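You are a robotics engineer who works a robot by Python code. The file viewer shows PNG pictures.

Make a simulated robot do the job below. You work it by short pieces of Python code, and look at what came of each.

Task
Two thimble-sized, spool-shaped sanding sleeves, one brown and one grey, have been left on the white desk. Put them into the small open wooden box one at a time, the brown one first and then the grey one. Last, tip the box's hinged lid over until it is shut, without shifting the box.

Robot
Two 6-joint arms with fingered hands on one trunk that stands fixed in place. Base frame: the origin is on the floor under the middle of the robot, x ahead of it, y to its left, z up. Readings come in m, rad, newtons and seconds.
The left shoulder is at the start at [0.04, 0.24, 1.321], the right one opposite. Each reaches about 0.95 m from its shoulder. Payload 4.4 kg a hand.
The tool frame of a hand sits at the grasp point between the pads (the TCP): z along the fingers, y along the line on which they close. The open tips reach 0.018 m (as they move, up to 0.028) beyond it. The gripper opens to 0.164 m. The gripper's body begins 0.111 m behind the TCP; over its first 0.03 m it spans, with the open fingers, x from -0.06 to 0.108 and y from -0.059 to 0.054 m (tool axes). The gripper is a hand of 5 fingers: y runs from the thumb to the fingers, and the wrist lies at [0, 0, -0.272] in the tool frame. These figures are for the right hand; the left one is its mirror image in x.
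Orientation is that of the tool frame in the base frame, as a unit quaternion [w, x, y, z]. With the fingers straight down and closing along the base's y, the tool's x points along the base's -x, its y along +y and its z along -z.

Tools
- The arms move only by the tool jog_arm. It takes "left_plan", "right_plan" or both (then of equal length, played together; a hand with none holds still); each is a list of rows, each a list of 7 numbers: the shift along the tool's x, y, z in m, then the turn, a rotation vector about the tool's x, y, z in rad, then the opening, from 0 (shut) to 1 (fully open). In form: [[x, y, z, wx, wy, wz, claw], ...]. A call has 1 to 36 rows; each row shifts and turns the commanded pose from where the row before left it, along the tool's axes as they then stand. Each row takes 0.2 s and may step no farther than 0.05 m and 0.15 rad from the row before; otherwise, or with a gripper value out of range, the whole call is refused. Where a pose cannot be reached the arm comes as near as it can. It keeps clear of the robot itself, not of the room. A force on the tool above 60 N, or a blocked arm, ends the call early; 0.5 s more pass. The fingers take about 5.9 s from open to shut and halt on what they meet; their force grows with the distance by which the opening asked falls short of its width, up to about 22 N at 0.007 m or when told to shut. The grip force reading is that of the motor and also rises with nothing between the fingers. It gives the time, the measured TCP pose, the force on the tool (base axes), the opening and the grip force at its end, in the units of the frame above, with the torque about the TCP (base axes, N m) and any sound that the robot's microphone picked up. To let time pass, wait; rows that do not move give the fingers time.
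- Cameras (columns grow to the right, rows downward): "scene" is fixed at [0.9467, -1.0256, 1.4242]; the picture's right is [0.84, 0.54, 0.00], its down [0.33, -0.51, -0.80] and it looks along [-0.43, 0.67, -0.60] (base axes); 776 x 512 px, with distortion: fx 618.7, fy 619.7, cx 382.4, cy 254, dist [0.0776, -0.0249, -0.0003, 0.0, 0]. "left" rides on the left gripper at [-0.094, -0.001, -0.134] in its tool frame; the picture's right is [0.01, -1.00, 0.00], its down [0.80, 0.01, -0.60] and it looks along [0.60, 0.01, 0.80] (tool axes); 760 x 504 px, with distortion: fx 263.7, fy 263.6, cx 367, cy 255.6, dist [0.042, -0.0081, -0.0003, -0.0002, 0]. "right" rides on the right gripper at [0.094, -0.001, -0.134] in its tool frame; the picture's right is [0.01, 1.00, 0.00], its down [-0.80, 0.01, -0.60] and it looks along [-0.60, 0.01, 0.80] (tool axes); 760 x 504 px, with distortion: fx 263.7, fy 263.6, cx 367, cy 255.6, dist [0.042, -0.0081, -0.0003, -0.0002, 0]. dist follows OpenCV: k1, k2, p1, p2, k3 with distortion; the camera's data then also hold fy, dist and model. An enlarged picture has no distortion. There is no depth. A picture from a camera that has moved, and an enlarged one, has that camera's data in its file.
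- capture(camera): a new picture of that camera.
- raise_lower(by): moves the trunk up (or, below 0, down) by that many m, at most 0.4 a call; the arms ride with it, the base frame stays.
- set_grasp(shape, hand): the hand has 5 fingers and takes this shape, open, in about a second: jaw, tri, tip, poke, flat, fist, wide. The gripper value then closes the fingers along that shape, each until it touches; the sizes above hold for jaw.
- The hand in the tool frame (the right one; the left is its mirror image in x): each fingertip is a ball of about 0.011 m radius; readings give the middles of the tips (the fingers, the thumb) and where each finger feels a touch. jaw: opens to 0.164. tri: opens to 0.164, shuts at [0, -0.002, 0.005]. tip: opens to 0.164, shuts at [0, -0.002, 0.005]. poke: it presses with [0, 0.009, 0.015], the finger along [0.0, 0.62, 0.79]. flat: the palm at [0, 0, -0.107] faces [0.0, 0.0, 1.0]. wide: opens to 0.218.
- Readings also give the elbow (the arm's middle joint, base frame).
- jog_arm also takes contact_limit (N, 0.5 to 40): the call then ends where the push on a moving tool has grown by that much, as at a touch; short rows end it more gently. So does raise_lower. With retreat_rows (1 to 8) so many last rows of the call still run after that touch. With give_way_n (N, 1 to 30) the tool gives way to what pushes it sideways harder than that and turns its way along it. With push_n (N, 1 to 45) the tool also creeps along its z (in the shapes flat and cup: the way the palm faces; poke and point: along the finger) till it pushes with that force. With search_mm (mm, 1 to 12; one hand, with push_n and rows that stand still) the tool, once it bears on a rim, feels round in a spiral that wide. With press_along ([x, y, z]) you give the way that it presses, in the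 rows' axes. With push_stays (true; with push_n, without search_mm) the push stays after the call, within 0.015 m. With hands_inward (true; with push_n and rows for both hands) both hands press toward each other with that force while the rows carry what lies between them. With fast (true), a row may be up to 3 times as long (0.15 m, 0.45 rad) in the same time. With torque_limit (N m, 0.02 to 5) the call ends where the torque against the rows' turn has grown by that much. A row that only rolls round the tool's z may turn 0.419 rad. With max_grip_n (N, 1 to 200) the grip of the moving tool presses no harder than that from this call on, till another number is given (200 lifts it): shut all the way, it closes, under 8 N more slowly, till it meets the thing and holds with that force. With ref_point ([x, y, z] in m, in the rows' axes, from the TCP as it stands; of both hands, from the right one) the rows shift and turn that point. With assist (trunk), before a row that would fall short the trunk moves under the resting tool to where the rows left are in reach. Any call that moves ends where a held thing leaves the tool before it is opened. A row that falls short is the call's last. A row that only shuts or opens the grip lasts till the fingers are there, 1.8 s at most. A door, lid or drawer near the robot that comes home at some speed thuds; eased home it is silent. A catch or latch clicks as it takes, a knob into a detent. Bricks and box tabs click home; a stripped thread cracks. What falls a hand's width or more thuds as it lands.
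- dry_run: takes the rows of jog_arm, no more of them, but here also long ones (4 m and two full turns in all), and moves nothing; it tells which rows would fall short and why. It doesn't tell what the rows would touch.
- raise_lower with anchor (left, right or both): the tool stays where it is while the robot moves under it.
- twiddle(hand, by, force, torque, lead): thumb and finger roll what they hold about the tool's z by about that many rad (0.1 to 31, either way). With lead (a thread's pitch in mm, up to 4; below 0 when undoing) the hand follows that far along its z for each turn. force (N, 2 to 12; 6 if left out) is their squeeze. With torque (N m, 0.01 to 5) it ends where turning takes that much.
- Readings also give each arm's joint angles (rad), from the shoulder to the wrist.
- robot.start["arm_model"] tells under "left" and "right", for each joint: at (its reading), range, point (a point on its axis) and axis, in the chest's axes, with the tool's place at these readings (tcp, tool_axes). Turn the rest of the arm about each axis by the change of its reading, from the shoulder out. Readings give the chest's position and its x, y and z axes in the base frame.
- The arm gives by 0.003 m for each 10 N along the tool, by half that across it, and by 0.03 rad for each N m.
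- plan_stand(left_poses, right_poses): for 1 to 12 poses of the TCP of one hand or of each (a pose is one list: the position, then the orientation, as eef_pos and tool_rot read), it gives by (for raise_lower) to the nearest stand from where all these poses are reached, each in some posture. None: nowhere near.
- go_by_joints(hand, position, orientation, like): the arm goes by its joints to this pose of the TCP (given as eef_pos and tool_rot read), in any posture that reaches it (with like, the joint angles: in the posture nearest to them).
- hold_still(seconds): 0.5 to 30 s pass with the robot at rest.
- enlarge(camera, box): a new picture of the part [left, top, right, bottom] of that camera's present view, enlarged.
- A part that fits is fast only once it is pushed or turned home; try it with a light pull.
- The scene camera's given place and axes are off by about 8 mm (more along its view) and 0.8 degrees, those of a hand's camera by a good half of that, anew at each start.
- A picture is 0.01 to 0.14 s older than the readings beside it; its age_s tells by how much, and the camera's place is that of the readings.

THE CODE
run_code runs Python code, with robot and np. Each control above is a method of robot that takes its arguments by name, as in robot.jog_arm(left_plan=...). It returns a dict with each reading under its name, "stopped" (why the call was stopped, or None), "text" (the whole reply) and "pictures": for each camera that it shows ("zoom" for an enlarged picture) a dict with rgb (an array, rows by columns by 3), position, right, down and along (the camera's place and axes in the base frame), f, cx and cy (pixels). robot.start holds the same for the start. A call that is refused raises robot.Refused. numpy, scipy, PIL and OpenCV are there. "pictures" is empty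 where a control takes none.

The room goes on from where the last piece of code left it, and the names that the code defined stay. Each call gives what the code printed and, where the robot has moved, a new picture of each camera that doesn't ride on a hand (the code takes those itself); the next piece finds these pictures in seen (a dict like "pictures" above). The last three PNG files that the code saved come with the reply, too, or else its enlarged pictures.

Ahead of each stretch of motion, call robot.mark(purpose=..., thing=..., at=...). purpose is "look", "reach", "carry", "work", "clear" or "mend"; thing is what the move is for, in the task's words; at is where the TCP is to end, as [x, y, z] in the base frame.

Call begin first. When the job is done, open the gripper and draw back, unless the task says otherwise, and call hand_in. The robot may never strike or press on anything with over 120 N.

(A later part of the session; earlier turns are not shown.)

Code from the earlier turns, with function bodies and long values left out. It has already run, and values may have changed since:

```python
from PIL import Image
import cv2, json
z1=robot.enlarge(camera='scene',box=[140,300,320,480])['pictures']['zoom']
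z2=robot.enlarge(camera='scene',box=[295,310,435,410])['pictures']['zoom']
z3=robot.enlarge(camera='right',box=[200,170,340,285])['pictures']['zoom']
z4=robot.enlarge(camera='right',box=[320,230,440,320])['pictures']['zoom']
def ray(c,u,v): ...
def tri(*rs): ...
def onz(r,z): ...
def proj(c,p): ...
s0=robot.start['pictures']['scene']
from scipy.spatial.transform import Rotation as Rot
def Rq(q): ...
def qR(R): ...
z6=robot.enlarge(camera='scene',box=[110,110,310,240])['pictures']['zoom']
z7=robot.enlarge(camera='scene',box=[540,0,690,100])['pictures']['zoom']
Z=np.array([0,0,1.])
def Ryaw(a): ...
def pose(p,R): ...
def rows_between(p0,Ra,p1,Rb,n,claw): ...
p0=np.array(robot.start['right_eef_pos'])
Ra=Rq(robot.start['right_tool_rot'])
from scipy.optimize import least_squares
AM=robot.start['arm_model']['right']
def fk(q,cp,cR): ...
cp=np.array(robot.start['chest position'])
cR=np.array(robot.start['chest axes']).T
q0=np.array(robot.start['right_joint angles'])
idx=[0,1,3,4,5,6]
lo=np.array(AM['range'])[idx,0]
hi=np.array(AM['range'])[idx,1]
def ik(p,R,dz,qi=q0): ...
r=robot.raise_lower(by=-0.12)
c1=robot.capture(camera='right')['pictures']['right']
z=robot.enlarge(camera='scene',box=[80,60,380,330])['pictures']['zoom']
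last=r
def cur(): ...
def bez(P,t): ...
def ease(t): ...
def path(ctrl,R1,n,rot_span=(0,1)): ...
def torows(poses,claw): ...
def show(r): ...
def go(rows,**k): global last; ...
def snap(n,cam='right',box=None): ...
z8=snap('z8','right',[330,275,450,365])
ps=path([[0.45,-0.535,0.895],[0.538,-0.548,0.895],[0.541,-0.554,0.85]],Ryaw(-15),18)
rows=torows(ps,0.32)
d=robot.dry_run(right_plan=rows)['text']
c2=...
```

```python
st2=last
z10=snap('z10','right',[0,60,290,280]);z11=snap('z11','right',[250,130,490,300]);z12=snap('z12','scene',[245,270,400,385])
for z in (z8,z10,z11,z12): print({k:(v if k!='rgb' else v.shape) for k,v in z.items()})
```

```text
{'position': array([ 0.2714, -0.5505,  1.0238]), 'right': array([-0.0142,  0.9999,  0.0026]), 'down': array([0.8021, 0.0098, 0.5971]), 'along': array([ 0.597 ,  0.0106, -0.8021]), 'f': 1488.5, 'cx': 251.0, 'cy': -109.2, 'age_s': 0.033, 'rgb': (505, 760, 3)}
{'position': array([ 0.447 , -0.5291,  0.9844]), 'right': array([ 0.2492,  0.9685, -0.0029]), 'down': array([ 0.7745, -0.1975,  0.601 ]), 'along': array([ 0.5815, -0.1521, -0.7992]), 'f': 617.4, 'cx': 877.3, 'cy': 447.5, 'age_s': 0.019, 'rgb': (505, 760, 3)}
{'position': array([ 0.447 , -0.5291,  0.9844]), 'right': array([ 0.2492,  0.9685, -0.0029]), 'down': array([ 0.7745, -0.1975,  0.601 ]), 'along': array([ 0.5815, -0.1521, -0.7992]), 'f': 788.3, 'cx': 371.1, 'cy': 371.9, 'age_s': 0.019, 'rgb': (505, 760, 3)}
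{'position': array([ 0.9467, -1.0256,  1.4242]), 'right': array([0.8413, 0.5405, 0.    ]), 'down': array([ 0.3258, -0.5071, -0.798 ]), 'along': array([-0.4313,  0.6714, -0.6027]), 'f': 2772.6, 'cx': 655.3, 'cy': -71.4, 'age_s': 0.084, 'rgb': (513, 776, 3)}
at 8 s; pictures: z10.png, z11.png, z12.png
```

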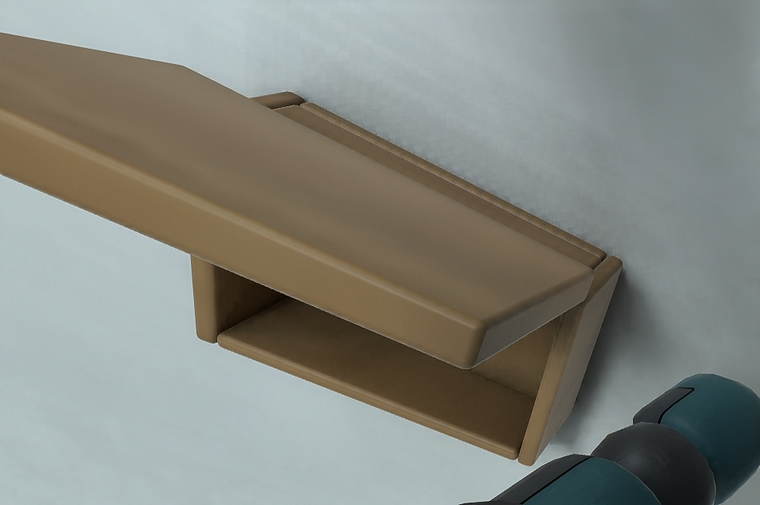

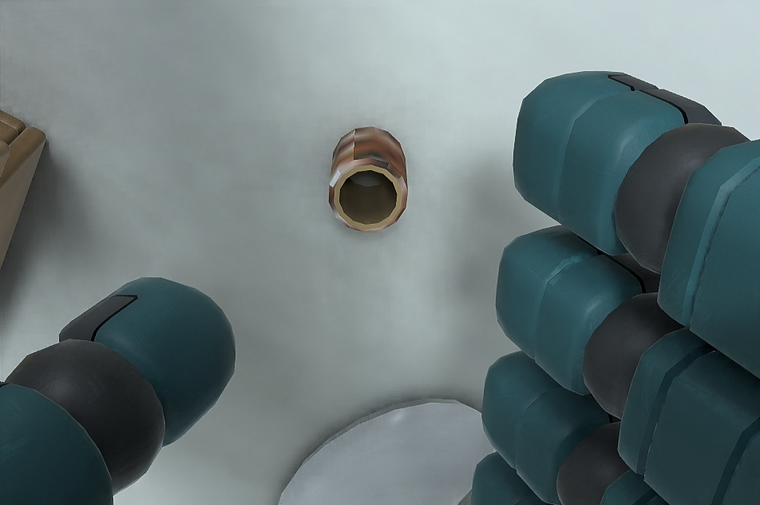

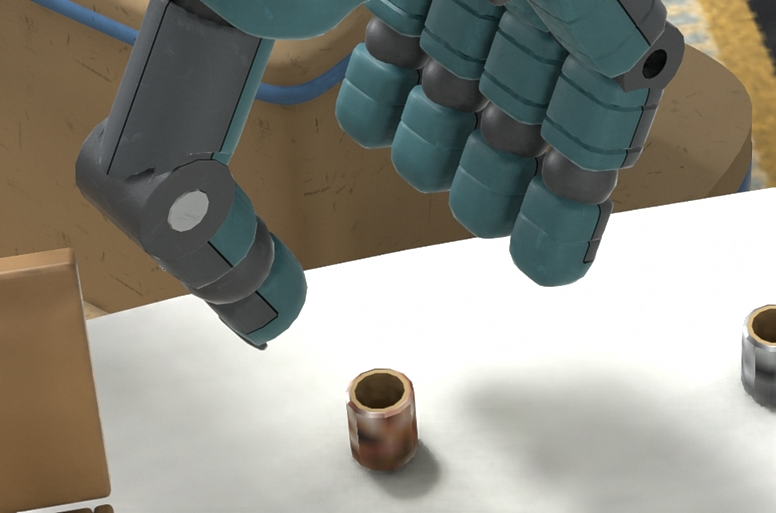

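```python
def corr(c,e):
    M=np.array([c['right'],c['down'],c['along']]).T
    M2=M@Rot.from_rotvec(e[3:]).as_matrix()
    d=dict(c);d['position']=np.array(c['position'])+M@e[:3];d['right'],d['down'],d['along']=M2.T;return d
names='cx cy yaw L D z0 H wh zh ang LL LT bx by bz gx gy'.split()
x0=np.array([.4993,-.7114,np.radians(45.6),.0545,.0375,.749,.79,-.04,.79,np.radians(13),.075,.008,.541,-.554,.776,.632,-.461])
def bpt(x,k):
    P=dict(zip(names,x));u=np.array([np.cos(P['yaw']),np.sin(P['yaw']),0]);w=np.array([u[1],-u[0],0]);c=np.array([P['cx'],P['cy'],0])
    if k=='b': return np.array([P['bx'],P['by'],P['bz']])
    if k=='g': return np.array([P['gx'],P['gy'],P['bz']])
    s=1 if k[-1]=='R' else -1
    if k[0] in 'rd': return c+u*s*P['L']+w*P['D']*(1 if k[1]=='F' else -1)+Z*(P['H'] if k[0]=='r' else P['z0'])
    up=Z*np.cos(P['ang'])-w*np.sin(P['ang']);out=-w*np.cos(P['ang'])-Z*np.sin(P['ang'])
    return c+u*s*P['L']+w*P['wh']+Z*P['zh']+up*P['LL']*(k[2]=='t')+out*P['LT']*(k[1]=='o')
obs=[(z1,0,{'rBL':(229,280),'rBR':(473,240),'rFL':(220,420),'dFL':(238,479),'litL':(195,122),'litR':(450,86),'lotL':(199,110),'lotR':(447,74),'libL':(228,275),'libR':(473,235)}),
(z10,1,{'lotR':(487,320),'litR':(471,372),'lobR':(594,268),'libR':(585,300),'lobL':(185,65),'dBR':(625,260),'dBL':(291,90),'rFR':(532,467),'rFL':(196,338)}),
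(z3,1,{'lotL':(219,154),'litL':(197,185),'lotR':(557,396),'litR':(535,421),'lobR':(556,294),'lobL':(284,89),'dBL':(303,69),'dBR':(554,263),'rFR':(408,438)}),
(z2,0,{'b':(160,244),'g':(616,169)}),(z4,1,{'b':(285,139),'g':(555,358)}),(z8,1,{'b':(222,186),'g':(558,419)}),(z11,1,{'b':(368,198)})]
sig=np.r_[[.005,.005,.008],[.008]*3,[.003,.003,.004],[.005]*3]
def res(v,verbose=False):
    x=v[:len(x0)];e=v[len(x0):];out=[]
    for c,i,d in obs:
        cc=corr(c,e[6*i:6*i+6])
        for k,uv in d.items():
            P=bpt(x,k);rr=(proj(cc,P)-uv)/c['f']*((P-cc['position'])@cc['along'])
            if verbose: print(i,k,(rr*1000).round(1))
            out+=list(rr/(0.0005 if k in 'bg' else 0.001))
    return np.r_[out,e/sig]
sol=least_squares(res,np.r_[x0,np.zeros(12)],x_scale=0.01);res(sol.x,True)
sd=np.sqrt(np.diag(np.linalg.inv(sol.jac.T@sol.jac)))
for n,a,s in zip(names,sol.x,sd): print(n,round(a,4),round(s,4))
E=sol.x[len(x0):];print(E)
def overlay(c,i,st,n):
    cc=corr(c,E[6*i:6*i+6]);im=c['rgb'].copy();R=Rq(st['right_tool_rot']);p=np.array(st['right_eef_pos'])
    for cam,col in ((c,(255,0,0)),(cc,(255,255,0))):
      for t in st['right_fingertips']:
        P=p+R@t;dv=P-cam['position'];dv/=np.linalg.norm(dv);a=np.cross(dv,Z);a/=np.linalg.norm(a);b=np.cross(dv,a)
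        pts=np.array([proj(cam,P+.011*(a*np.cos(k)+b*np.sin(k))) for k in np.linspace(0,6.283,40)]).astype(np.int32);cv2.polylines(im,[pts],True,col,1)
    Image.fromarray(im).save(n+'.png')
overlay(z11,1,st2,'o1');overlay(z12,0,st2,'o2')
```

```text
0 rBL [-0.2 -0.4]
0 rBR [-0.3 -0.2]
0 rFL [-0.1  0.5]
0 dFL [0.3 0.1]
0 litL [0.4 0.2]
0 litR [-0.4 -0.4]
0 lotL [-0.1  0.2]
0 lotR [ 0.7 -0. ]
0 libL [0.4 0.2]
0 libR [-0.4  0.5]
1 lotR [-0.4  0.8]
1 litR [-0.4 -0.3]
1 lobR [0.9 0.3]
1 libR [-0.  -0.2]
1 lobL [-0.8 -0.2]
1 dBR [-0.2 -0.1]
1 dBL [-0.2  0.4]
1 rFR [-0.2 -0.2]
1 rFL [-0.1 -0.1]
1 lotL [ 0.6 -0. ]
1 litL [-0.2 -0. ]
1 lotR [ 0.3 -0.3]
1 litR [-0.1 -0.2]
1 lobR [0.4 0.7]
1 lobL [ 0.2 -0.2]
1 dBL [0.3 0.1]
1 dBR [-0.4 -0.3]
1 rFR [0.5 0. ]
0 b [-0.1 -0.5]
0 g [0.  0.2]
1 b [-0.   0.4]
1 g [0.1 0.4]
1 b [-0.4 -0.2]
1 g [-0.  -0.6]
1 b [0.2 0. ]
cx 0.4944 0.0021
cy -0.7092 0.0021
yaw 0.7886 0.0049
L 0.0543 0.0003
D 0.0387 0.0005
z0 0.757 0.0036
H 0.7973 0.0035
wh -0.0408 0.0007
zh 0.7973 0.0035
ang 0.2633 0.0082
LL 0.079 0.0009
LT 0.0108 0.0006
bx 0.5359 0.0024
by -0.5542 0.0024
bz 0.7856 0.0035
gx 0.6265 0.0027
gy -0.4628 0.0027
[-0.001  -0.0017  0.0029  0.0077 -0.0034 -0.0002 -0.0012  0.0011  0.0019
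 -0.0005  0.0009  0.0003]
at 8 s; pictures: o1.png, o2.png
```

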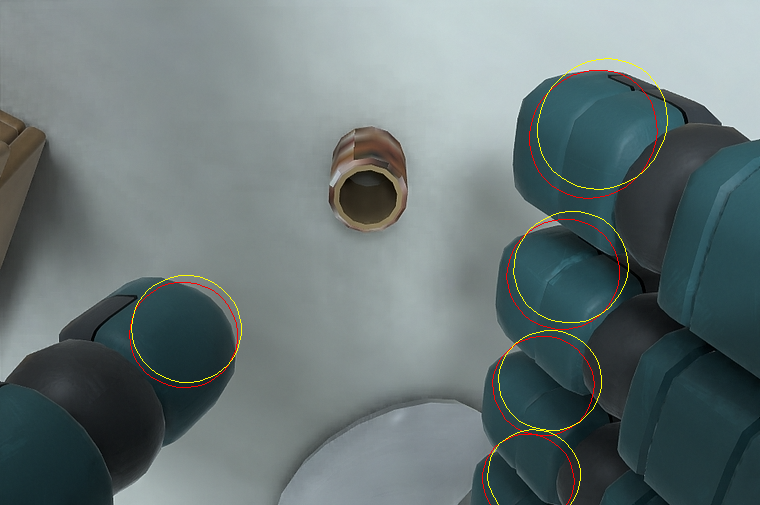

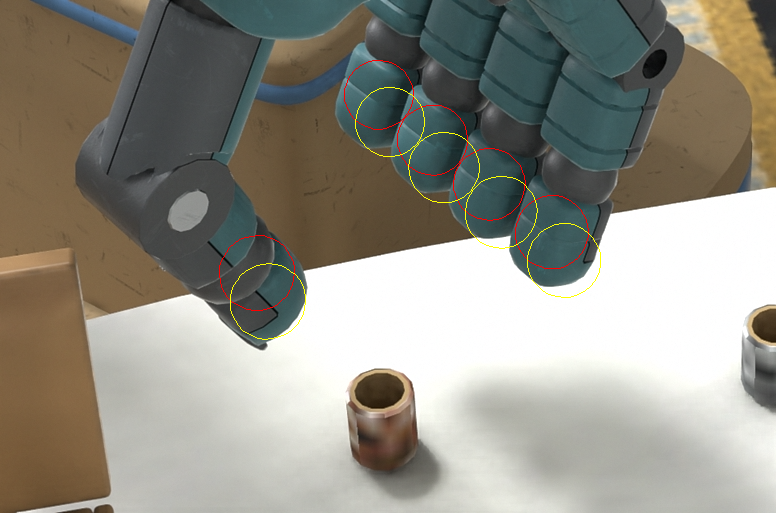

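```python
def tipw(st,i,h='right'): return np.array(st[h+'_eef_pos'])+Rq(st[h+'_tool_rot'])@st[h+'_fingertips'][i]
known=[(z11,1,tipw(st2,0),(587,138)),(z11,1,tipw(st2,1),(558,278)),(z11,1,tipw(st2,4),(177,336)),
(z12,0,tipw(st2,0),(376,110)),(z12,0,tipw(st2,3),(551,246)),(z12,0,tipw(st2,4),(264,298)),
(z6,0,tipw(robot.start,4),(136,423)),(z6,0,tipw(robot.start,3),(645,214)),(z7,0,tipw(robot.start,4,'left'),(240,398)),(z7,0,tipw(robot.start,0,'left'),(494,270))]
def res2(v,verbose=False):
    e=v[len(x0):];out=[]
    for c,i,P,uv in known:
        cc=corr(c,e[6*i:6*i+6]);rr=(proj(cc,P)-uv)/c['f']*((P-cc['position'])@cc['along'])
        if verbose: print('tip',i,(rr*1000).round(1))
        out+=list(rr/0.0015)
    return np.r_[res(v),out]
def solve():
    global sol,E,X
    sol=least_squares(res2,np.r_[x0,np.zeros(12)],x_scale=0.01);res2(sol.x,True)
    sd=np.sqrt(np.diag(np.linalg.inv(sol.jac.T@sol.jac)))
    print([(n,round(float(a),4),round(float(s),4)) for n,a,s in zip(names,sol.x,sd)])
    E=sol.x[len(x0):];print(E);X=dict(zip(names,sol.x))
solve()
def C(c): return corr(c,E[:6]) if abs(c['position'][2]-1.4242)<1e-3 else corr(c,E[6:])
def ontoolx(c,uv,st,xx):
    R=Rq(st['right_tool_rot']);p=np.array(st['right_eef_pos']);o,d=ray(C(c),*uv);o=R.T@(o-p);d=R.T@d;return o+d*(xx-o[0])/d[0]
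print('PIP',ontoolx(z12,(655,64),st2,-.056),ontoolx(c2,(598,214),st2,.056))
print('DIP',ontoolx(z12,(579,168),st2,-.043),ontoolx(z11,(700,200),st2,.043))
print('thumb knuckle',ontoolx(z12,(187,211),st2,-.018),ontoolx(c2,(178,305),st2,.018))
print('thumb ball',ontoolx(z12,(228,258),st2,0),ontoolx(z11,(88,415),st2,0))
print('thumb nail',ontoolx(z12,(264,348),st2,0))
R=Rq(st2['right_tool_rot']);p=np.array(st2['right_eef_pos'])
U=np.array([np.cos(X['yaw']),np.sin(X['yaw']),0]);W=np.array([U[1],-U[0],0]);B0=np.array([X['cx'],X['cy'],0]);MB=np.array([U,W,Z])
for n,uv in dict(iBL=(243,287),iBR=(461,250),iFR=(470,370),iFL=(238,410)).items(): print(n,MB@(onz(ray(C(z1),*uv),X['H'])-B0))
for zz in (.76,.763,.766): print('floor corner',zz,MB@(onz(ray(C(z1),257,333),zz)-B0),MB@(onz(ray(C(z10),288,297),zz)-B0))
```

```text
tip 1 [ 1.  -1.3]
tip 1 [ 0.9 -0.5]
tip 1 [-1.4  0.7]
tip 0 [ 0.4 -0.3]
tip 0 [0.6 0.1]
tip 0 [-2.  -2.6]
tip 0 [0.6 1.2]
tip 0 [-0.3  1.8]
tip 0 [ 0.4 -0.1]
tip 0 [1.  1.1]
[('cx', 0.4953, 0.0008), ('cy', -0.7075, 0.0008), ('yaw', 0.7825, 0.0038), ('L', 0.0545, 0.0002), ('D', 0.0388, 0.0005), ('z0', 0.7513, 0.0015), ('H', 0.7918, 0.0012), ('wh', -0.0409, 0.0007), ('zh', 0.7917, 0.0012), ('ang', 0.2648, 0.0079), ('LL', 0.0794, 0.0008), ('LT', 0.0108, 0.0006), ('bx', 0.5382, 0.0007), ('by', -0.5523, 0.0007), ('bz', 0.7792, 0.001), ('gx', 0.63, 0.0008), ('gy', -0.4608, 0.0009)]
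[-0.005  -0.0012  0.0033  0.003   0.0061  0.0054  0.0016 -0.0013  0.0062
 -0.0014 -0.0011  0.0036]
PIP [-0.056   0.0671 -0.0561] [ 0.056   0.0618 -0.0617]
DIP [-0.043   0.0484 -0.0187] [ 0.043   0.0464 -0.0225]
thumb knuckle [-0.018  -0.0704 -0.0582] [ 0.018  -0.0678 -0.0602]
thumb ball [ 0.     -0.0489 -0.0145] [ 0.     -0.0502 -0.0194]
thumb nail [ 0.     -0.0404  0.0278]
iBL [-0.0478 -0.0329  0.7918]
iBR [ 0.0491 -0.0333  0.7918]
iFR [0.0489 0.035  0.7918]
iFL [-0.0475  0.0343  0.7918]
floor corner 0.76 [-0.0476 -0.0326  0.76  ] [-0.0486  0.0349  0.76  ]
floor corner 0.763 [-0.047 -0.03   0.763] [-0.0466  0.0323  0.763 ]
floor corner 0.766 [-0.0463 -0.0274  0.766 ] [-0.0447  0.0296  0.766 ]
at 8 s; pictures: none, as the robot has not moved
```

```python
from scipy.optimize import minimize
def hand_spheres(w):
    S=[];h=w/2
    def seg(a,b,ra,rb,n):
        for t in np.linspace(0,1,n): S.append(np.r_[np.array(a)*(1-t)+np.array(b)*t,ra*(1-t)+rb*t])
    d=h-.026
    for x in (.043,.014,-.014,-.043):
        T=(x,.011+h,.006);Dp=(x,.047+.78*d,-.021);Pp=(x,.064+.45*d,-.059);M=(x,.045,-.12)
        seg(T,Dp,.0125,.0125,4);seg(Dp,Pp,.013,.016,5);seg(Pp,M,.016,.017,6)
    T=(0,-.014-h,.004);Dp=(0,-.05-.78*d,-.017);Pp=(0,-.069-.4*d,-.059);M=(0,-.04,-.12)
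    seg(T,Dp,.0135,.014,4);seg(Dp,Pp,.015,.023,5);seg(Pp,M,.022,.02,6)
    S.append([0,-.014-h,.02,.005])
    for x in np.linspace(-.045,.045,5):
        for y in (-.04,-.013,.013,.04): S.append([x,y,-.127,.02])
    S.append([.094,0,-.138,.026]);S.append([.07,0,-.138,.02])
    return np.array(S)
def sdbox(P,c,h):
    q=np.abs(P-c)-h;return np.linalg.norm(np.maximum(q,0),axis=1)+np.minimum(q.max(1),0)
def sd_all(Pb,ang=None):
    L,D,H,z0=X['L'],X['D'],X['H'],X['z0'];t=.0058;hz=(H-z0)/2;cz=z0+hz;a=X['ang'] if ang is None else ang
    o=[sdbox(Pb,[s*(L-t/2),0,cz],[t/2,D,hz]) for s in(1,-1)]+[sdbox(Pb,[0,s*(D-t/2),cz],[L,t/2,hz]) for s in (1,-1)]+[sdbox(Pb,[0,0,z0],[L,D,.008])]
    q=Pb-[0,X['wh'],X['zh']];Q=np.c_[q[:,0],-q[:,1]*np.sin(a)+q[:,2]*np.cos(a),-q[:,1]*np.cos(a)-q[:,2]*np.sin(a)]
    o.append(sdbox(Q,[0,X['LL']/2,X['LT']/2],[L,X['LL']/2,X['LT']/2]));o.append(Pb[:,2]-z0)
    return np.array(o)
def clear(p,R,S,ang=None): return sd_all((p+S[:,:3]@R.T-B0)@MB.T,ang)-S[:,3]
SL=np.array([[.011*np.cos(a),-.001+.011*np.sin(a),z,0] for a in np.linspace(0,6.283,12,endpoint=False) for z in (-.002,.012,.026)])
SH=np.vstack([hand_spheres(.018),hand_spheres(.027),SL])
def mk(v):
    p=B0+U*v[0]+W*v[1]+Z*v[2];R=Ryaw(np.degrees(v[3]))@Rot.from_rotvec([v[4],v[5],0]).as_matrix();return p,R
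cp=np.array(st2['chest position']);cR=np.array(st2['chest axes']).T;q2=np.array(st2['right_joint angles'])
rng=np.random.default_rng(0);out=[]
for tl in (.2,.35,.5):
  for yaw in (-80,-60,-45,-20,10,45,90):
    best=None
    for k in range(5):
        v0=np.array([rng.uniform(-.03,.03),rng.uniform(-.01,.02),.82,np.radians(yaw),rng.uniform(-tl,tl)*.7,rng.uniform(-tl,tl)*.7])
        s=minimize(lambda v:(mk(v)[0]+mk(v)[1]@[0,0,.012])[2]*10,v0,method='SLSQP',bounds=[(-.036,.036),(-.02,.02),(.76,.86),(v0[3]-.17,v0[3]+.17),(-tl,tl),(-tl,tl)],
           constraints=[{'type':'ineq','fun':lambda v:np.r_[10*(clear(*mk(v),SH).min(0)-.004),tl-np.hypot(v[4],v[5])]}],options={'maxiter':60})
        if clear(*mk(s.x),SH).min()>.0035 and (best is None or s.fun<best.fun): best=s
    if best is not None:
        v=best.x;x,e=ik(*mk(v),0,q2);print(tl,yaw,'drop',round(best.fun/10-.014-.76,4),v[:3],np.degrees(v[3:]).round(),x.round(2),round(e,3))
```

```text
0.2 -80 drop 0.0221 [-0.0091  0.0008  0.8079] [-76. -11.   1.] [ 0.4   1.15  0.93 -1.98  1.46  2.43] 0.0
0.2 -60 drop 0.0224 [0.0069 0.0025 0.8081] [-70. -11.   2.] [ 0.48  1.12  0.86 -2.01  1.5   2.3 ] 0.0
0.2 -45 drop 0.0237 [-0.003   0.0108  0.8095] [-55. -11.   0.] [ 0.54  1.11  0.73 -2.02  1.51  1.95] 0.0
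0.2 -20 drop 0.0272 [-0.0036  0.018   0.813 ] [-30.  -4.   9.] [ 0.98  1.01  0.17 -2.47  1.56  1.32] 0.022
0.2 10 drop 0.0334 [0.0254 0.02   0.8192] [ 0.  3. 11.] [ 1.06  0.92  0.18 -2.72  1.55  0.91] 0.011
0.2 45 drop 0.0308 [ 0.0213 -0.0017  0.8165] [ 45. -11.   0.] [ 1.01  0.98  0.17 -2.49  1.63  0.05] 0.02
0.2 90 drop 0.0338 [-0.0092  0.0195  0.8198] [100.   2.  -6.] [ 0.96  1.05  0.17 -2.38  1.55 -0.98] 0.016
0.35 -80 drop 0.0195 [0.0024 0.0021 0.8047] [-70. -20.   2.] [ 0.33  1.17  0.92 -1.78  1.35  2.28] 0.0
0.35 -60 drop 0.0196 [0.0048 0.0025 0.8049] [-70. -20.   2.] [ 0.34  1.17  0.92 -1.78  1.35  2.27] 0.0
0.35 -45 drop 0.0211 [0.0045 0.0108 0.8064] [-55. -20.   0.] [ 0.47  1.14  0.73 -1.82  1.42  1.9 ] 0.0
0.35 -20 drop 0.0272 [0.0139 0.018  0.813 ] [-30.  -4.   9.] [ 1.    0.99  0.17 -2.48  1.56  1.34] 0.021
0.35 10 drop 0.0331 [0.0245 0.02   0.8188] [ 0.  4. 12.] [ 1.07  0.91  0.18 -2.75  1.55  0.91] 0.012
0.35 45 drop 0.0291 [ 0.0277 -0.0048  0.8144] [ 39. -13.  15.] [ 1.06  0.9   0.18 -2.75  1.68  0.24] 0.032
0.35 90 drop 0.0335 [0.0174 0.0113 0.8188] [ 81.   0. -20.] [ 0.92  1.07  0.17 -2.15  1.62 -0.68] 0.038
0.5 -80 drop 0.0194 [0.0032 0.0021 0.8046] [-70. -20.   3.] [ 0.34  1.17  0.91 -1.76  1.35  2.27] 0.0
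0.5 -60 drop 0.0185 [0.019  0.0049 0.8032] [-66. -27.   2.] [ 0.31  1.17  0.89 -1.64  1.28  2.13] 0.0
0.5 -45 drop 0.0191 [0.0238 0.0106 0.8037] [-55. -28.   1.] [ 0.48  1.13  0.65 -1.68  1.39  1.81] 0.0
0.5 -20 drop 0.0272 [0.013 0.018 0.813] [-30.  -4.   9.] [ 1.    0.99  0.17 -2.48  1.56  1.34] 0.021
0.5 10 drop 0.0313 [-0.025   0.0181  0.8158] [20.  7. 28.] [ 0.85  0.9   0.52 -2.86  1.73  0.66] 0.029
0.5 45 drop 0.0294 [ 0.0122 -0.005   0.815 ] [ 45. -14.   0.] [ 1.    0.99  0.17 -2.48  1.66  0.04] 0.028
0.5 90 drop 0.0303 [-0.036   0.0153  0.8155] [100.  -6. -19.] [ 0.93  1.07  0.17 -2.36  1.69 -1.  ] 0.067
at 8 s; pictures: none, as the robot has not moved
```

```python
RG=Ryaw(-72)@Rot.from_rotvec([np.radians(-5),0,0]).as_matrix()
bt=np.array([X['bx'],X['by'],X['bz']])
tgt=bt+[0,0,0.022]
ps=path([tgt],RG,14,rot_span=(0,0.8))
S=hand_spheres(.052)
print([round(float(clear(p,R,S).min()),3) for p,R in ps])
rows=torows(ps,0.28);print(np.abs(np.array(rows))[:,:6].max(0))
d=robot.dry_run(right_plan=rows)['text'];print(d)
if d.startswith('every') and min(clear(p,R,S).min() for p,R in ps)>.008:
    go(rows);st3=last;print('target',tgt)
    c3=snap('c3');z13=snap('z13','right',[250,150,490,320]);z14=snap('z14','scene',[245,290,400,405])
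```

```text
[0.022, 0.018, 0.014, 0.01, 0.006, 0.004, 0.006, 0.01, 0.016, 0.02, 0.023, 0.023, 0.022, 0.021]
[0.0001 0.0004 0.0054 0.011  0.0052 0.1326]
every row is in reach
right fingertips at the last pose, as now bent (base frame): [[0.561, -0.502, 0.798], [0.57, -0.529, 0.798], [0.579, -0.556, 0.798], [0.587, -0.583, 0.798], [0.501, -0.566, 0.794]]
at 8 s; pictures: scene
```

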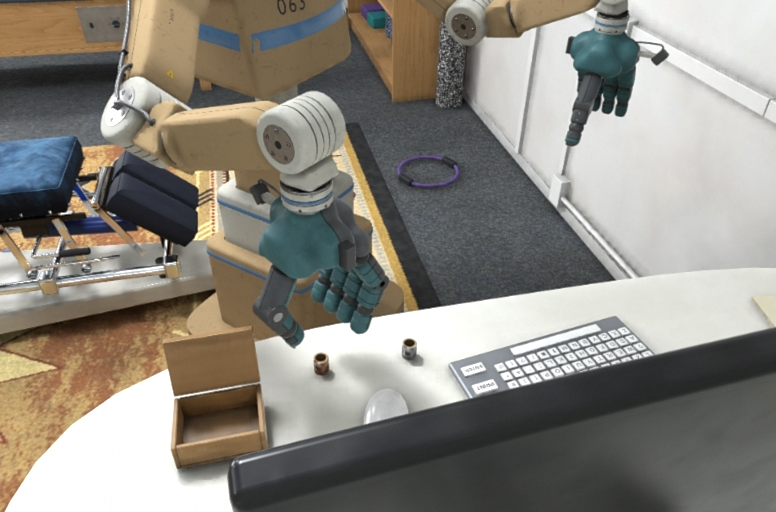

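```python
p,R=cur()
ps=path([p+U*.022+Z*(-.005),tgt],RG,15,rot_span=(0,0.72))
cl=[round(float(clear(p,R,S).min()),3) for p,R in ps];print(cl)
rows=torows(ps,0.28);print(np.abs(np.array(rows))[:,:6].max(0))
d=robot.dry_run(right_plan=rows)['text'];print(d)
if d.startswith('every') and min(cl)>.01:
    go(rows);st3=last;print('target',tgt)
    c3=snap('c3');z13=snap('z13','right',[250,150,490,320]);z14=snap('z14','scene',[245,290,400,405])
```

```text
[0.023, 0.021, 0.02, 0.019, 0.017, 0.016, 0.016, 0.019, 0.022, 0.025, 0.025, 0.024, 0.024, 0.022, 0.021]
[0.0012 0.0027 0.0057 0.0114 0.0054 0.1375]
every row is in reach
right fingertips at the last pose, as now bent (base frame): [[0.562, -0.502, 0.798], [0.57, -0.529, 0.798], [0.579, -0.556, 0.798], [0.588, -0.584, 0.798], [0.501, -0.566, 0.794]]
time_s: 10.8
right_eef_pos: [0.5394, -0.5536, 0.801]
right_tool_rot: [0.025, 0.588, 0.807, 0.036]
right_wrist_force: [0.3, 0.8, -0.3]
right_ft_torque: [0.0, 0.01, -0.01]
right_gripper_width: 0.0465
right_grasp_force: 0.1
right_shape: tip
right_fingertips: [[0.0422, 0.0347, 0.0068], [0.0138, 0.0342, 0.0058], [-0.0146, 0.0339, 0.0061], [-0.0426, 0.0341, 0.0064], [0.0003, -0.0369, 0.0024]]
right_joint angles: [0.468, 0.915, 0.0, 1.293, -2.238, 1.721, 2.752]
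right_elbow: [0.1912, -0.5074, 1.0138]
right joints allow a turn about the tool's z of: [0.175, -5.76]
trunk travel left (down, up): [-0.444, 0.298]
chest position: [0.019, -0.002, 1.1963]
target [ 0.5382 -0.5523  0.8012]
at 11 s; pictures: scene, c3.png, z13.png, z14.png
```

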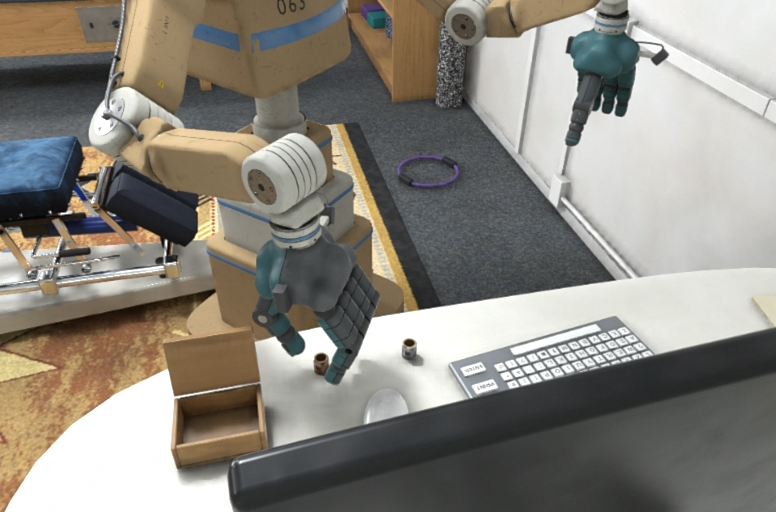

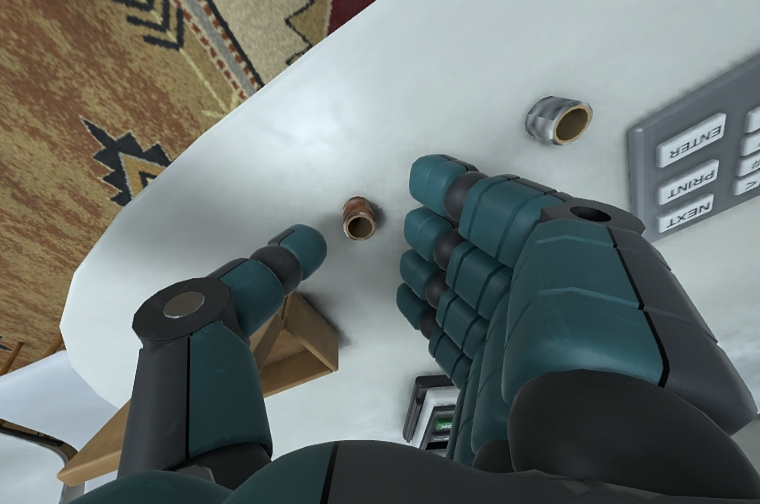

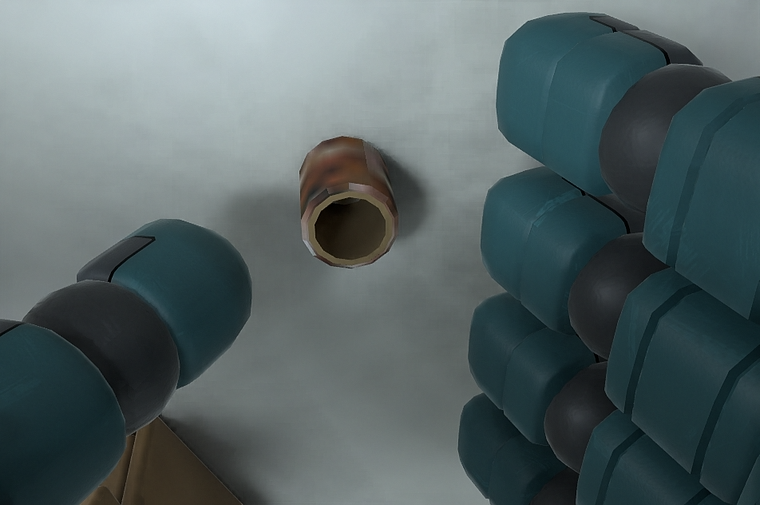

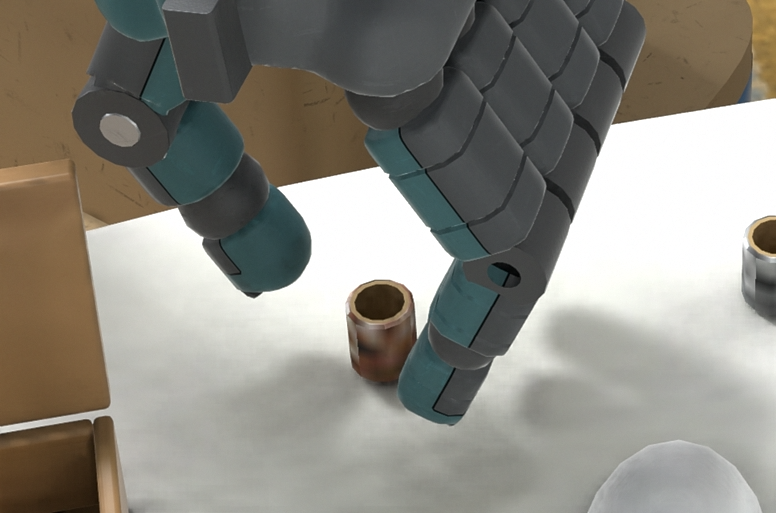

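```python
obs+= [(z13,1,{'b':(350,228.5)}),(c3,1,{'g':(572,124),'rFR':(338,371)})]
known+=[(z14,0,tipw(st3,4),(268,252)),(z14,0,tipw(st3,3),(436,386))]
solve();res(sol.x,True)
bt=np.array([X['bx'],X['by'],X['bz']]);p,R=cur();print(R.T@(bt-p))
print(tri(ray(C(z13),350,228.5),ray(C(z14),380,301)))
overlay(z13,1,st3,'o1');overlay(z14,0,st3,'o2')
```

```text
tip 1 [ 0.1 -0.1]
tip 1 [-0.   0.7]
tip 1 [-2.   1.8]
tip 0 [0.7 0.2]
tip 0 [1.  0.5]
tip 0 [-1.8 -2.1]
tip 0 [0.6 1.6]
tip 0 [-0.3  2.1]
tip 0 [ 0.6 -0.1]
tip 0 [1.2 1.2]
tip 0 [ 0.  -1.1]
tip 0 [1.5 0. ]
[('cx', 0.4943, 0.0005), ('cy', -0.7068, 0.0006), ('yaw', 0.7825, 0.0037), ('L', 0.0545, 0.0002), ('D', 0.0387, 0.0005), ('z0', 0.7508, 0.0013), ('H', 0.7919, 0.001), ('wh', -0.041, 0.0007), ('zh', 0.7913, 0.0011), ('ang', 0.2645, 0.0079), ('LL', 0.0794, 0.0008), ('LT', 0.0108, 0.0006), ('bx', 0.5371, 0.0004), ('by', -0.5514, 0.0004), ('bz', 0.7786, 0.0008), ('gx', 0.6288, 0.0006), ('gy', -0.4598, 0.0006)]
[-0.0054 -0.0006  0.0043  0.0041  0.0062  0.0063  0.0023 -0.0022  0.0056
 -0.0004 -0.001   0.0027]
0 rBL [-0.4 -0.3]
0 rBR [-0.4 -0.6]
0 rFL [0.1 0.5]
0 dFL [0.7 0.3]
0 litL [0.1 0.5]
0 litR [-0.7 -0.5]
0 lotL [-0.5  0.6]
0 lotR [ 0.4 -0.1]
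0 libL [0.2 0.6]
0 libR [-0.5  0.4]
1 lotR [-0.5  0.7]
1 litR [-0.5 -0.4]
1 lobR [0.8 0.3]
1 libR [-0.2 -0.3]
1 lobL [-0.7 -0.4]
1 dBR [-0.4 -0. ]
1 dBL [-0.1  0.3]
1 rFR [-0.8 -0.2]
1 rFL [-0.8 -0.4]
1 lotL [1.  0.1]
1 litL [0.2 0.1]
1 lotR [0.6 0. ]
1 litR [0.1 0.1]
1 lobR [0.5 1. ]
1 lobL [ 0.5 -0. ]
1 dBL [0.5 0.3]
1 dBR [-0.4  0.1]
1 rFR [0.3 0.5]
0 b [-0.2 -0.3]
0 g [-0.  -0.3]
1 b [0.1 0.5]
1 g [0.1 0.7]
1 b [-0.3 -0.6]
1 g [-0.2 -1. ]
1 b [-0.  -0.1]
1 b [ 0.4 -0. ]
1 g [0.2 0.1]
1 rFR [ 0.4 -1.4]
[ 0.0027 -0.0035  0.0222]
(array([ 0.537 , -0.5515,  0.7784]), [0.0003044756353917173, 0.000304475635391756])
at 11 s; pictures: o1.png, o2.png
```

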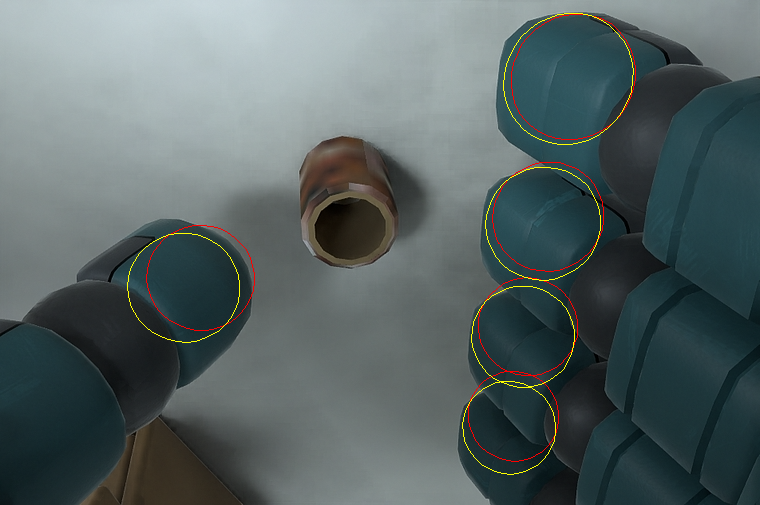

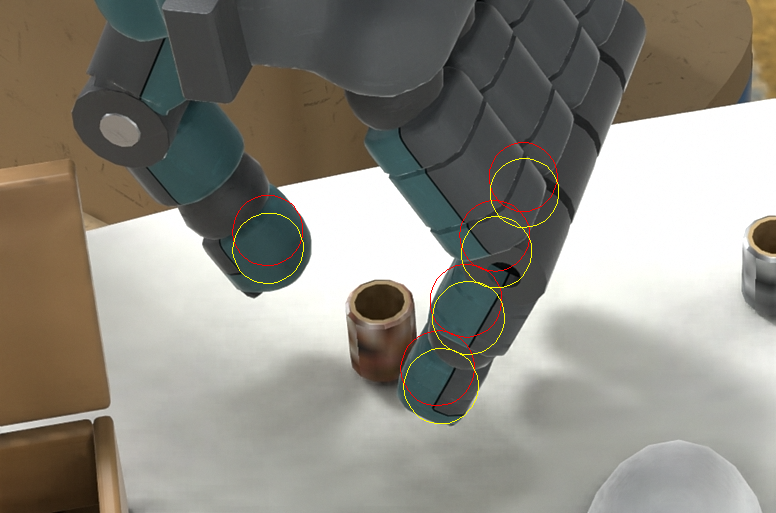

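```python
tgt=np.array([0.5372,-0.5515,0.776])
ps=path([tgt],RG,6)
rows=torows(ps,[.27,.26,.24,.22,.2,.19])+[[0,0,0,0,0,0,0.04]]+[[0,0,0,0,0,0,0.04]]
go(rows,max_grip_n=8);st4=last
z15=snap('z15','right',[250,170,490,340]);z16=snap('z16','scene',[245,300,400,415])
```

```text
time_s: 14.3
right_eef_pos: [0.5363, -0.5506, 0.7754]
right_tool_rot: [0.025, 0.588, 0.807, 0.035]
right_wrist_force: [-0.7, -0.2, 0.2]
right_mean force: [-0.01, 0.03, 0.5]
right_ft_torque: [-0.01, -0.02, 0.0]
right_gripper_width: 0.0138
right_grasp_force: 8.3
right_shape: tip
right_fingertips: [[0.0423, 0.017, 0.0059], [0.0134, 0.0169, 0.006], [-0.0138, 0.0164, 0.0063], [-0.0434, 0.0172, 0.0053], [0.0001, -0.0186, 0.0015]]
right_touch: [-, [0.007, 0.011, 0.0056], [-0.0069, 0.0116, 0.0058], -, [0.0001, -0.0069, 0.0039]]
right_joint angles: [0.442, 0.885, 0.0, 1.278, -2.264, 1.679, 2.737]
right_elbow: [0.1867, -0.503, 1.0033]
right joints allow a turn about the tool's z of: [0.175, -5.585]
trunk travel left (down, up): [-0.444, 0.298]
chest position: [0.019, -0.0018, 1.1963]
at 14 s; pictures: scene, z15.png, z16.png
```

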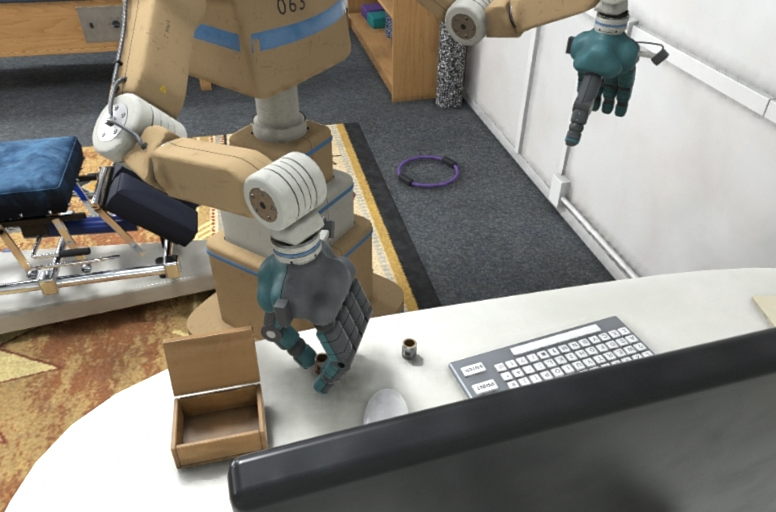

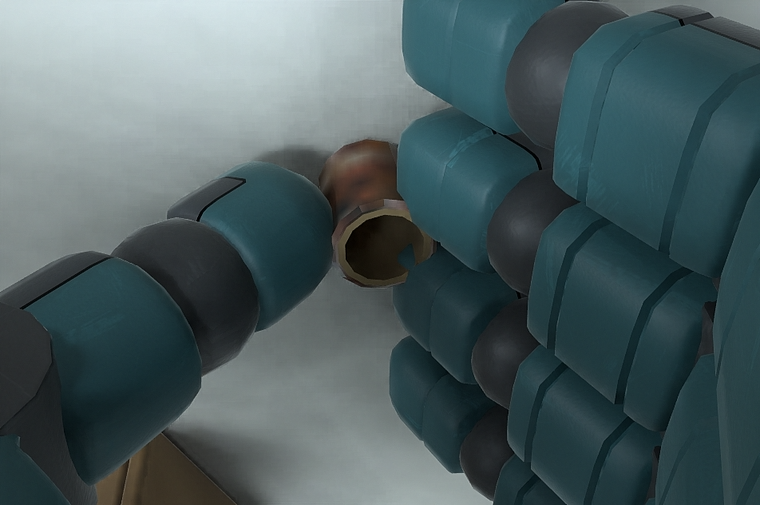

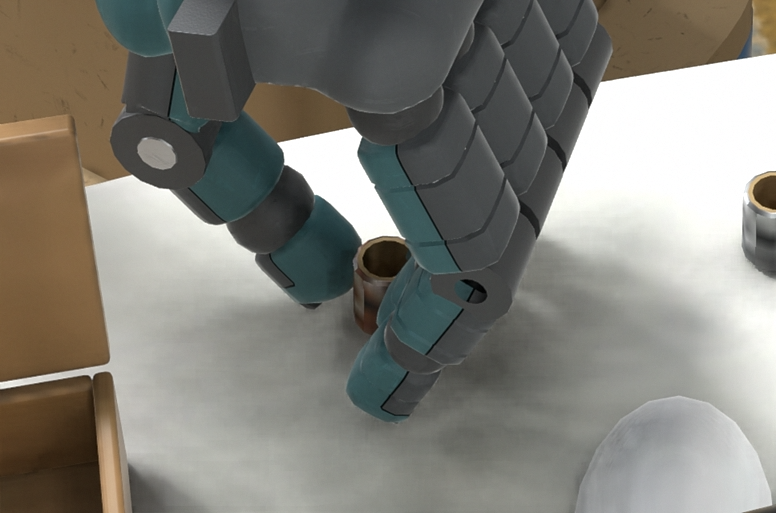

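```python
SL=np.array([[.011*np.cos(a),.003+.011*np.sin(a),z,0] for a in np.linspace(0,6.283,12,endpoint=False) for z in (-.003,.012,.025)])
SH=np.vstack([hand_spheres(.014),hand_spheres(.026),SL])
for yaw,tx in ((-72,-5),(-65,-5),(-60,-5),(-68,-10)):
  Rr=Ryaw(yaw)@Rot.from_rotvec([np.radians(tx),0,0]).as_matrix();print(yaw,tx)
  for u in (-.022,-.015,-.008,.015,.022):
    s=''
    for w in (0,.004,.008,.012):
        for zz in np.arange(.83,.79,-.0005):
            c=clear(B0+U*u+W*w+Z*zz,Rr,SH)
            if c[:5].min()<.003: break
        s+=f'  w{w}: z{zz:.4f} lid{c[5].min():.4f} wall{c[:5].min(1).argmin()}'
    print(' ',u,s)
```

```text
-72 -5
  -0.022   w0: z0.8205 lid0.0045 wall1  w0.004: z0.8205 lid0.0084 wall1  w0.008: z0.8205 lid0.0123 wall1  w0.012: z0.8205 lid0.0161 wall1
  -0.015   w0: z0.8115 lid0.0022 wall3  w0.004: z0.8110 lid0.0059 wall1  w0.008: z0.8110 lid0.0098 wall1  w0.012: z0.8115 lid0.0138 wall2
  -0.008   w0: z0.8115 lid0.0022 wall3  w0.004: z0.8100 lid0.0057 wall2  w0.008: z0.8110 lid0.0098 wall2  w0.012: z0.8115 lid0.0138 wall2
  0.015   w0: z0.8115 lid0.0022 wall0  w0.004: z0.8115 lid0.0060 wall0  w0.008: z0.8115 lid0.0099 wall0  w0.012: z0.8115 lid0.0138 wall0
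  0.022   w0: z0.8110 lid0.0024 wall0  w0.004: z0.8110 lid0.0062 wall0  w0.008: z0.8110 lid0.0100 wall0  w0.012: z0.8115 lid0.0140 wall2
-65 -5
  -0.022   w0: z0.8215 lid0.0008 wall1  w0.004: z0.8215 lid0.0047 wall1  w0.008: z0.8215 lid0.0085 wall1  w0.012: z0.8215 lid0.0124 wall1
  -0.015   w0: z0.8120 lid-0.0017 wall1  w0.004: z0.8120 lid0.0022 wall1  w0.008: z0.8120 lid0.0060 wall1  w0.012: z0.8120 lid0.0099 wall1
  -0.008   w0: z0.8115 lid-0.0018 wall3  w0.004: z0.8115 lid0.0020 wall3  w0.008: z0.8105 lid0.0056 wall2  w0.012: z0.8115 lid0.0098 wall2
  0.015   w0: z0.8115 lid-0.0018 wall3  w0.004: z0.8115 lid0.0020 wall0  w0.008: z0.8115 lid0.0059 wall0  w0.012: z0.8115 lid0.0098 wall2
  0.022   w0: z0.8115 lid-0.0018 wall0  w0.004: z0.8115 lid0.0020 wall0  w0.008: z0.8115 lid0.0059 wall0  w0.012: z0.8115 lid0.0098 wall0
-60 -5
  -0.022   w0: z0.8215 lid-0.0018 wall1  w0.004: z0.8215 lid0.0021 wall1  w0.008: z0.8215 lid0.0060 wall1  w0.012: z0.8215 lid0.0098 wall1
  -0.015   w0: z0.8125 lid-0.0041 wall1  w0.004: z0.8125 lid-0.0003 wall1  w0.008: z0.8125 lid0.0036 wall1  w0.012: z0.8125 lid0.0075 wall1
  -0.008   w0: z0.8115 lid-0.0044 wall3  w0.004: z0.8115 lid-0.0005 wall3  w0.008: z0.8110 lid0.0032 wall3  w0.012: z0.8115 lid0.0072 wall2
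  0.015   w0: z0.8115 lid-0.0044 wall3  w0.004: z0.8115 lid-0.0005 wall3  w0.008: z0.8110 lid0.0032 wall0  w0.012: z0.8115 lid0.0072 wall2
  0.022   w0: z0.8115 lid-0.0044 wall0  w0.004: z0.8115 lid-0.0005 wall0  w0.008: z0.8115 lid0.0033 wall0  w0.012: z0.8115 lid0.0072 wall0
-68 -10
  -0.022   w0: z0.8220 lid0.0031 wall1  w0.004: z0.8220 lid0.0070 wall1  w0.008: z0.8220 lid0.0109 wall1  w0.012: z0.8220 lid0.0147 wall1
  -0.015   w0: z0.8135 lid0.0009 wall1  w0.004: z0.8135 lid0.0048 wall1  w0.008: z0.8135 lid0.0086 wall1  w0.012: z0.8135 lid0.0125 wall1
  -0.008   w0: z0.8100 lid-0.0000 wall3  w0.004: z0.8090 lid0.0036 wall3  w0.008: z0.8090 lid0.0075 wall2  w0.012: z0.8100 lid0.0116 wall2
  0.015   w0: z0.8100 lid-0.0000 wall0  w0.004: z0.8100 lid0.0039 wall0  w0.008: z0.8100 lid0.0077 wall0  w0.012: z0.8100 lid0.0116 wall0
  0.022   w0: z0.8100 lid0.0001 wall0  w0.004: z0.8100 lid0.0039 wall0  w0.008: z0.8100 lid0.0078 wall0  w0.012: z0.8100 lid0.0116 wall2
at 14 s; pictures: none, as the robot has not moved
```

```python
def BP(u,w,z): return B0+U*u+W*w+Z*z
place1=BP(-.011,.009,.811)
robot.mark(purpose='carry',thing='brown sanding sleeve',at=[float(x) for x in place1])
p,R=cur();print(MB@(p-B0))
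ps=path([p+Z*.07,BP(.11,.025,.85),BP(-.011,.012,.865),BP(-.011,.009,.823)],RG,16)
SHc=np.vstack([hand_spheres(.014),SL])
cl=[round(float(clear(p,R,SHc)[:6].min()),3) for p,R in ps];print(cl)
rows=torows(ps,0.04);print(np.abs(np.array(rows))[:,:6].max(0))
d=robot.dry_run(right_plan=rows)['text'];print(d)
if d.startswith('every') and min(cl)>.009:
    go(rows);st5=last;print(MB@(cur()[0]-B0))
    c5=snap('c5');z17=snap('z17','right',[230,130,510,340]);z18=snap('z18','scene',[140,330,320,480])
```

```text
[ 0.1397 -0.0823  0.7754]
[0.019, 0.025, 0.023, 0.013, 0.002, -0.006, -0.009, 0.004, 0.016, 0.024, 0.022, 0.021, 0.02, 0.017, 0.014, 0.013]
[0.0194 0.0146 0.0126 0.0001 0.0001 0.0003]
every row is in reach
right fingertips at the last pose, as now bent (base frame): [[0.498, -0.677, 0.819], [0.507, -0.704, 0.819], [0.516, -0.731, 0.819], [0.525, -0.759, 0.819], [0.477, -0.729, 0.82]]
at 14 s; pictures: scene
```

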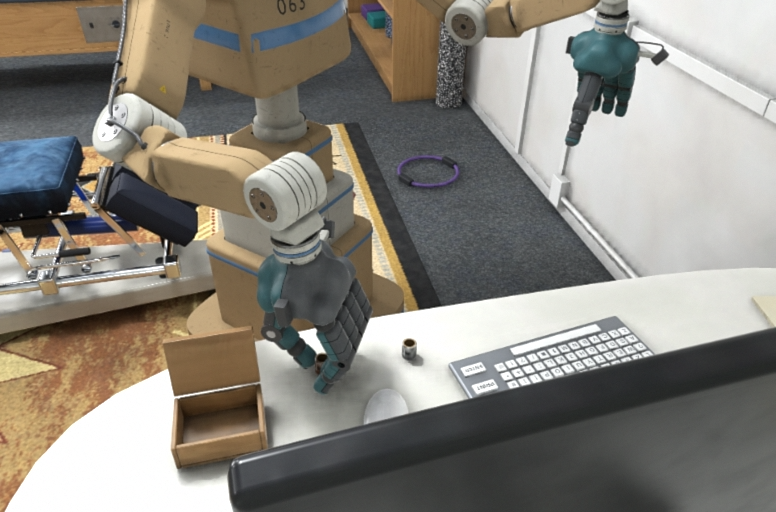

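```python
ps=path([p+Z*.08+U*.01,BP(.175,.0,.85),BP(.10,.035,.845),BP(-.011,.014,.862),BP(-.011,.009,.823)],RG,17)
cl=[round(float(clear(p,R,SHc)[:6].min()),3) for p,R in ps];print(cl)
print(np.array([MB@(p-B0) for p,R in ps]))
rows=torows(ps,0.04);print(np.abs(np.array(rows))[:,:6].max(0))
d=robot.dry_run(right_plan=rows)['text'];print(d)
if d.startswith('every') and min(cl)>.011 and min(cl[:10])>.016:
    go(rows);st5=last;print(MB@(cur()[0]-B0))
    c5=snap('c5');z17=snap('z17','right',[230,130,510,340]);z18=snap('z18','scene',[140,330,320,480])
```

```text
[0.019, 0.026, 0.027, 0.022, 0.019, 0.018, 0.015, 0.017, 0.025, 0.031, 0.031, 0.03, 0.025, 0.022, 0.018, 0.014, 0.013]
[[ 0.14   -0.0823  0.7781]
 [ 0.1411 -0.0818  0.7856]
 [ 0.1431 -0.0794  0.7972]
 [ 0.1459 -0.0734  0.8113]
 [ 0.1479 -0.0615  0.8254]
 [ 0.1461 -0.0441  0.8366]
 [ 0.1371 -0.0248  0.8435]
 [ 0.121  -0.0082  0.8471]
 [ 0.1003  0.0036  0.8486]
 [ 0.0779  0.0108  0.8489]
 [ 0.0557  0.0145  0.8484]
 [ 0.0349  0.0156  0.8468]
 [ 0.0165  0.0149  0.8439]
 [ 0.0018  0.013   0.8393]
 [-0.0077  0.0108  0.8324]
 [-0.0108  0.0094  0.8257]
 [-0.011   0.009   0.823 ]]
[0.0221 0.0181 0.0136 0.0001 0.0001 0.0002]
every row is in reach
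right fingertips at the last pose, as now bent (base frame): [[0.498, -0.677, 0.819], [0.507, -0.704, 0.819], [0.516, -0.731, 0.819], [0.525, -0.759, 0.819], [0.477, -0.729, 0.82]]
at 14 s; pictures: scene
```

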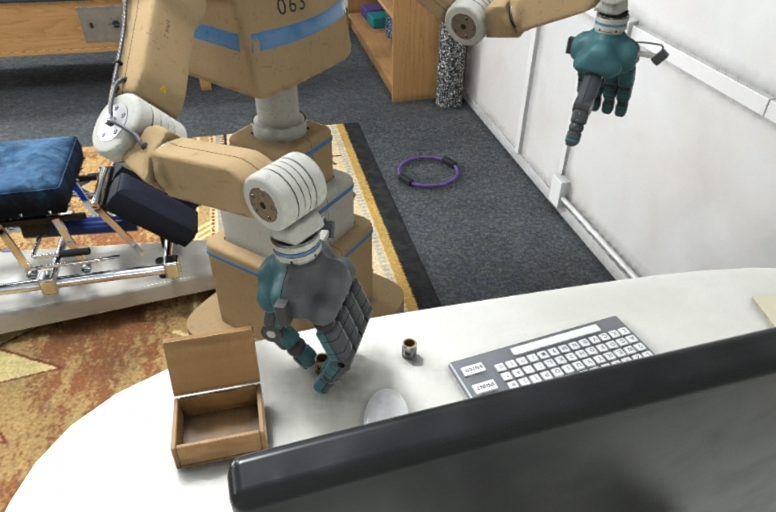

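```python
p,R=cur()
ps=path([p+Z*.085+U*.012,BP(.18,.005,.855),BP(.105,.035,.848),BP(-.011,.014,.862),BP(-.011,.009,.823)],RG,17)
cl=[round(float(clear(p,R,SHc)[:6].min()),3) for p,R in ps];print(cl)
rows=torows(ps,0.04)
go(rows);st5=last;print(MB@(cur()[0]-B0))
c5=snap('c5');z17=snap('z17','right',[230,130,510,340]);z18=snap('z18','scene',[140,330,320,480])
```

```text
[0.019, 0.026, 0.027, 0.023, 0.021, 0.022, 0.02, 0.021, 0.027, 0.033, 0.032, 0.031, 0.025, 0.022, 0.018, 0.014, 0.013]
time_s: 18.8
right_eef_pos: [0.4941, -0.7225, 0.8221]
right_tool_rot: [0.027, 0.588, 0.808, 0.035]
right_wrist_force: [0.0, -0.5, 0.2]
right_ft_torque: [0.04, -0.02, -0.02]
right_gripper_width: 0.0124
right_grasp_force: 8.2
right_shape: tip
right_fingertips: [[0.0423, 0.017, 0.0059], [0.0134, 0.0169, 0.006], [-0.0138, 0.0164, 0.0063], [-0.0434, 0.0172, 0.0053], [0.0, -0.0203, 0.0034]]
right_touch: [-, [0.0077, 0.0107, 0.005], [-0.0081, 0.0111, 0.0062], -, [-0.0004, -0.0083, 0.0044]]
right_joint angles: [0.562, 1.11, 0.0, 0.791, -2.14, 1.593, 2.309]
right_elbow: [0.197, -0.5432, 1.0825]
right joints allow a turn about the tool's z of: [0.698, -5.236]
trunk travel left (down, up): [-0.444, 0.298]
chest position: [0.0175, -0.0037, 1.1966]
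[-0.0114  0.0098  0.8221]
at 19 s; pictures: scene, c5.png, z17.png, z18.png
```

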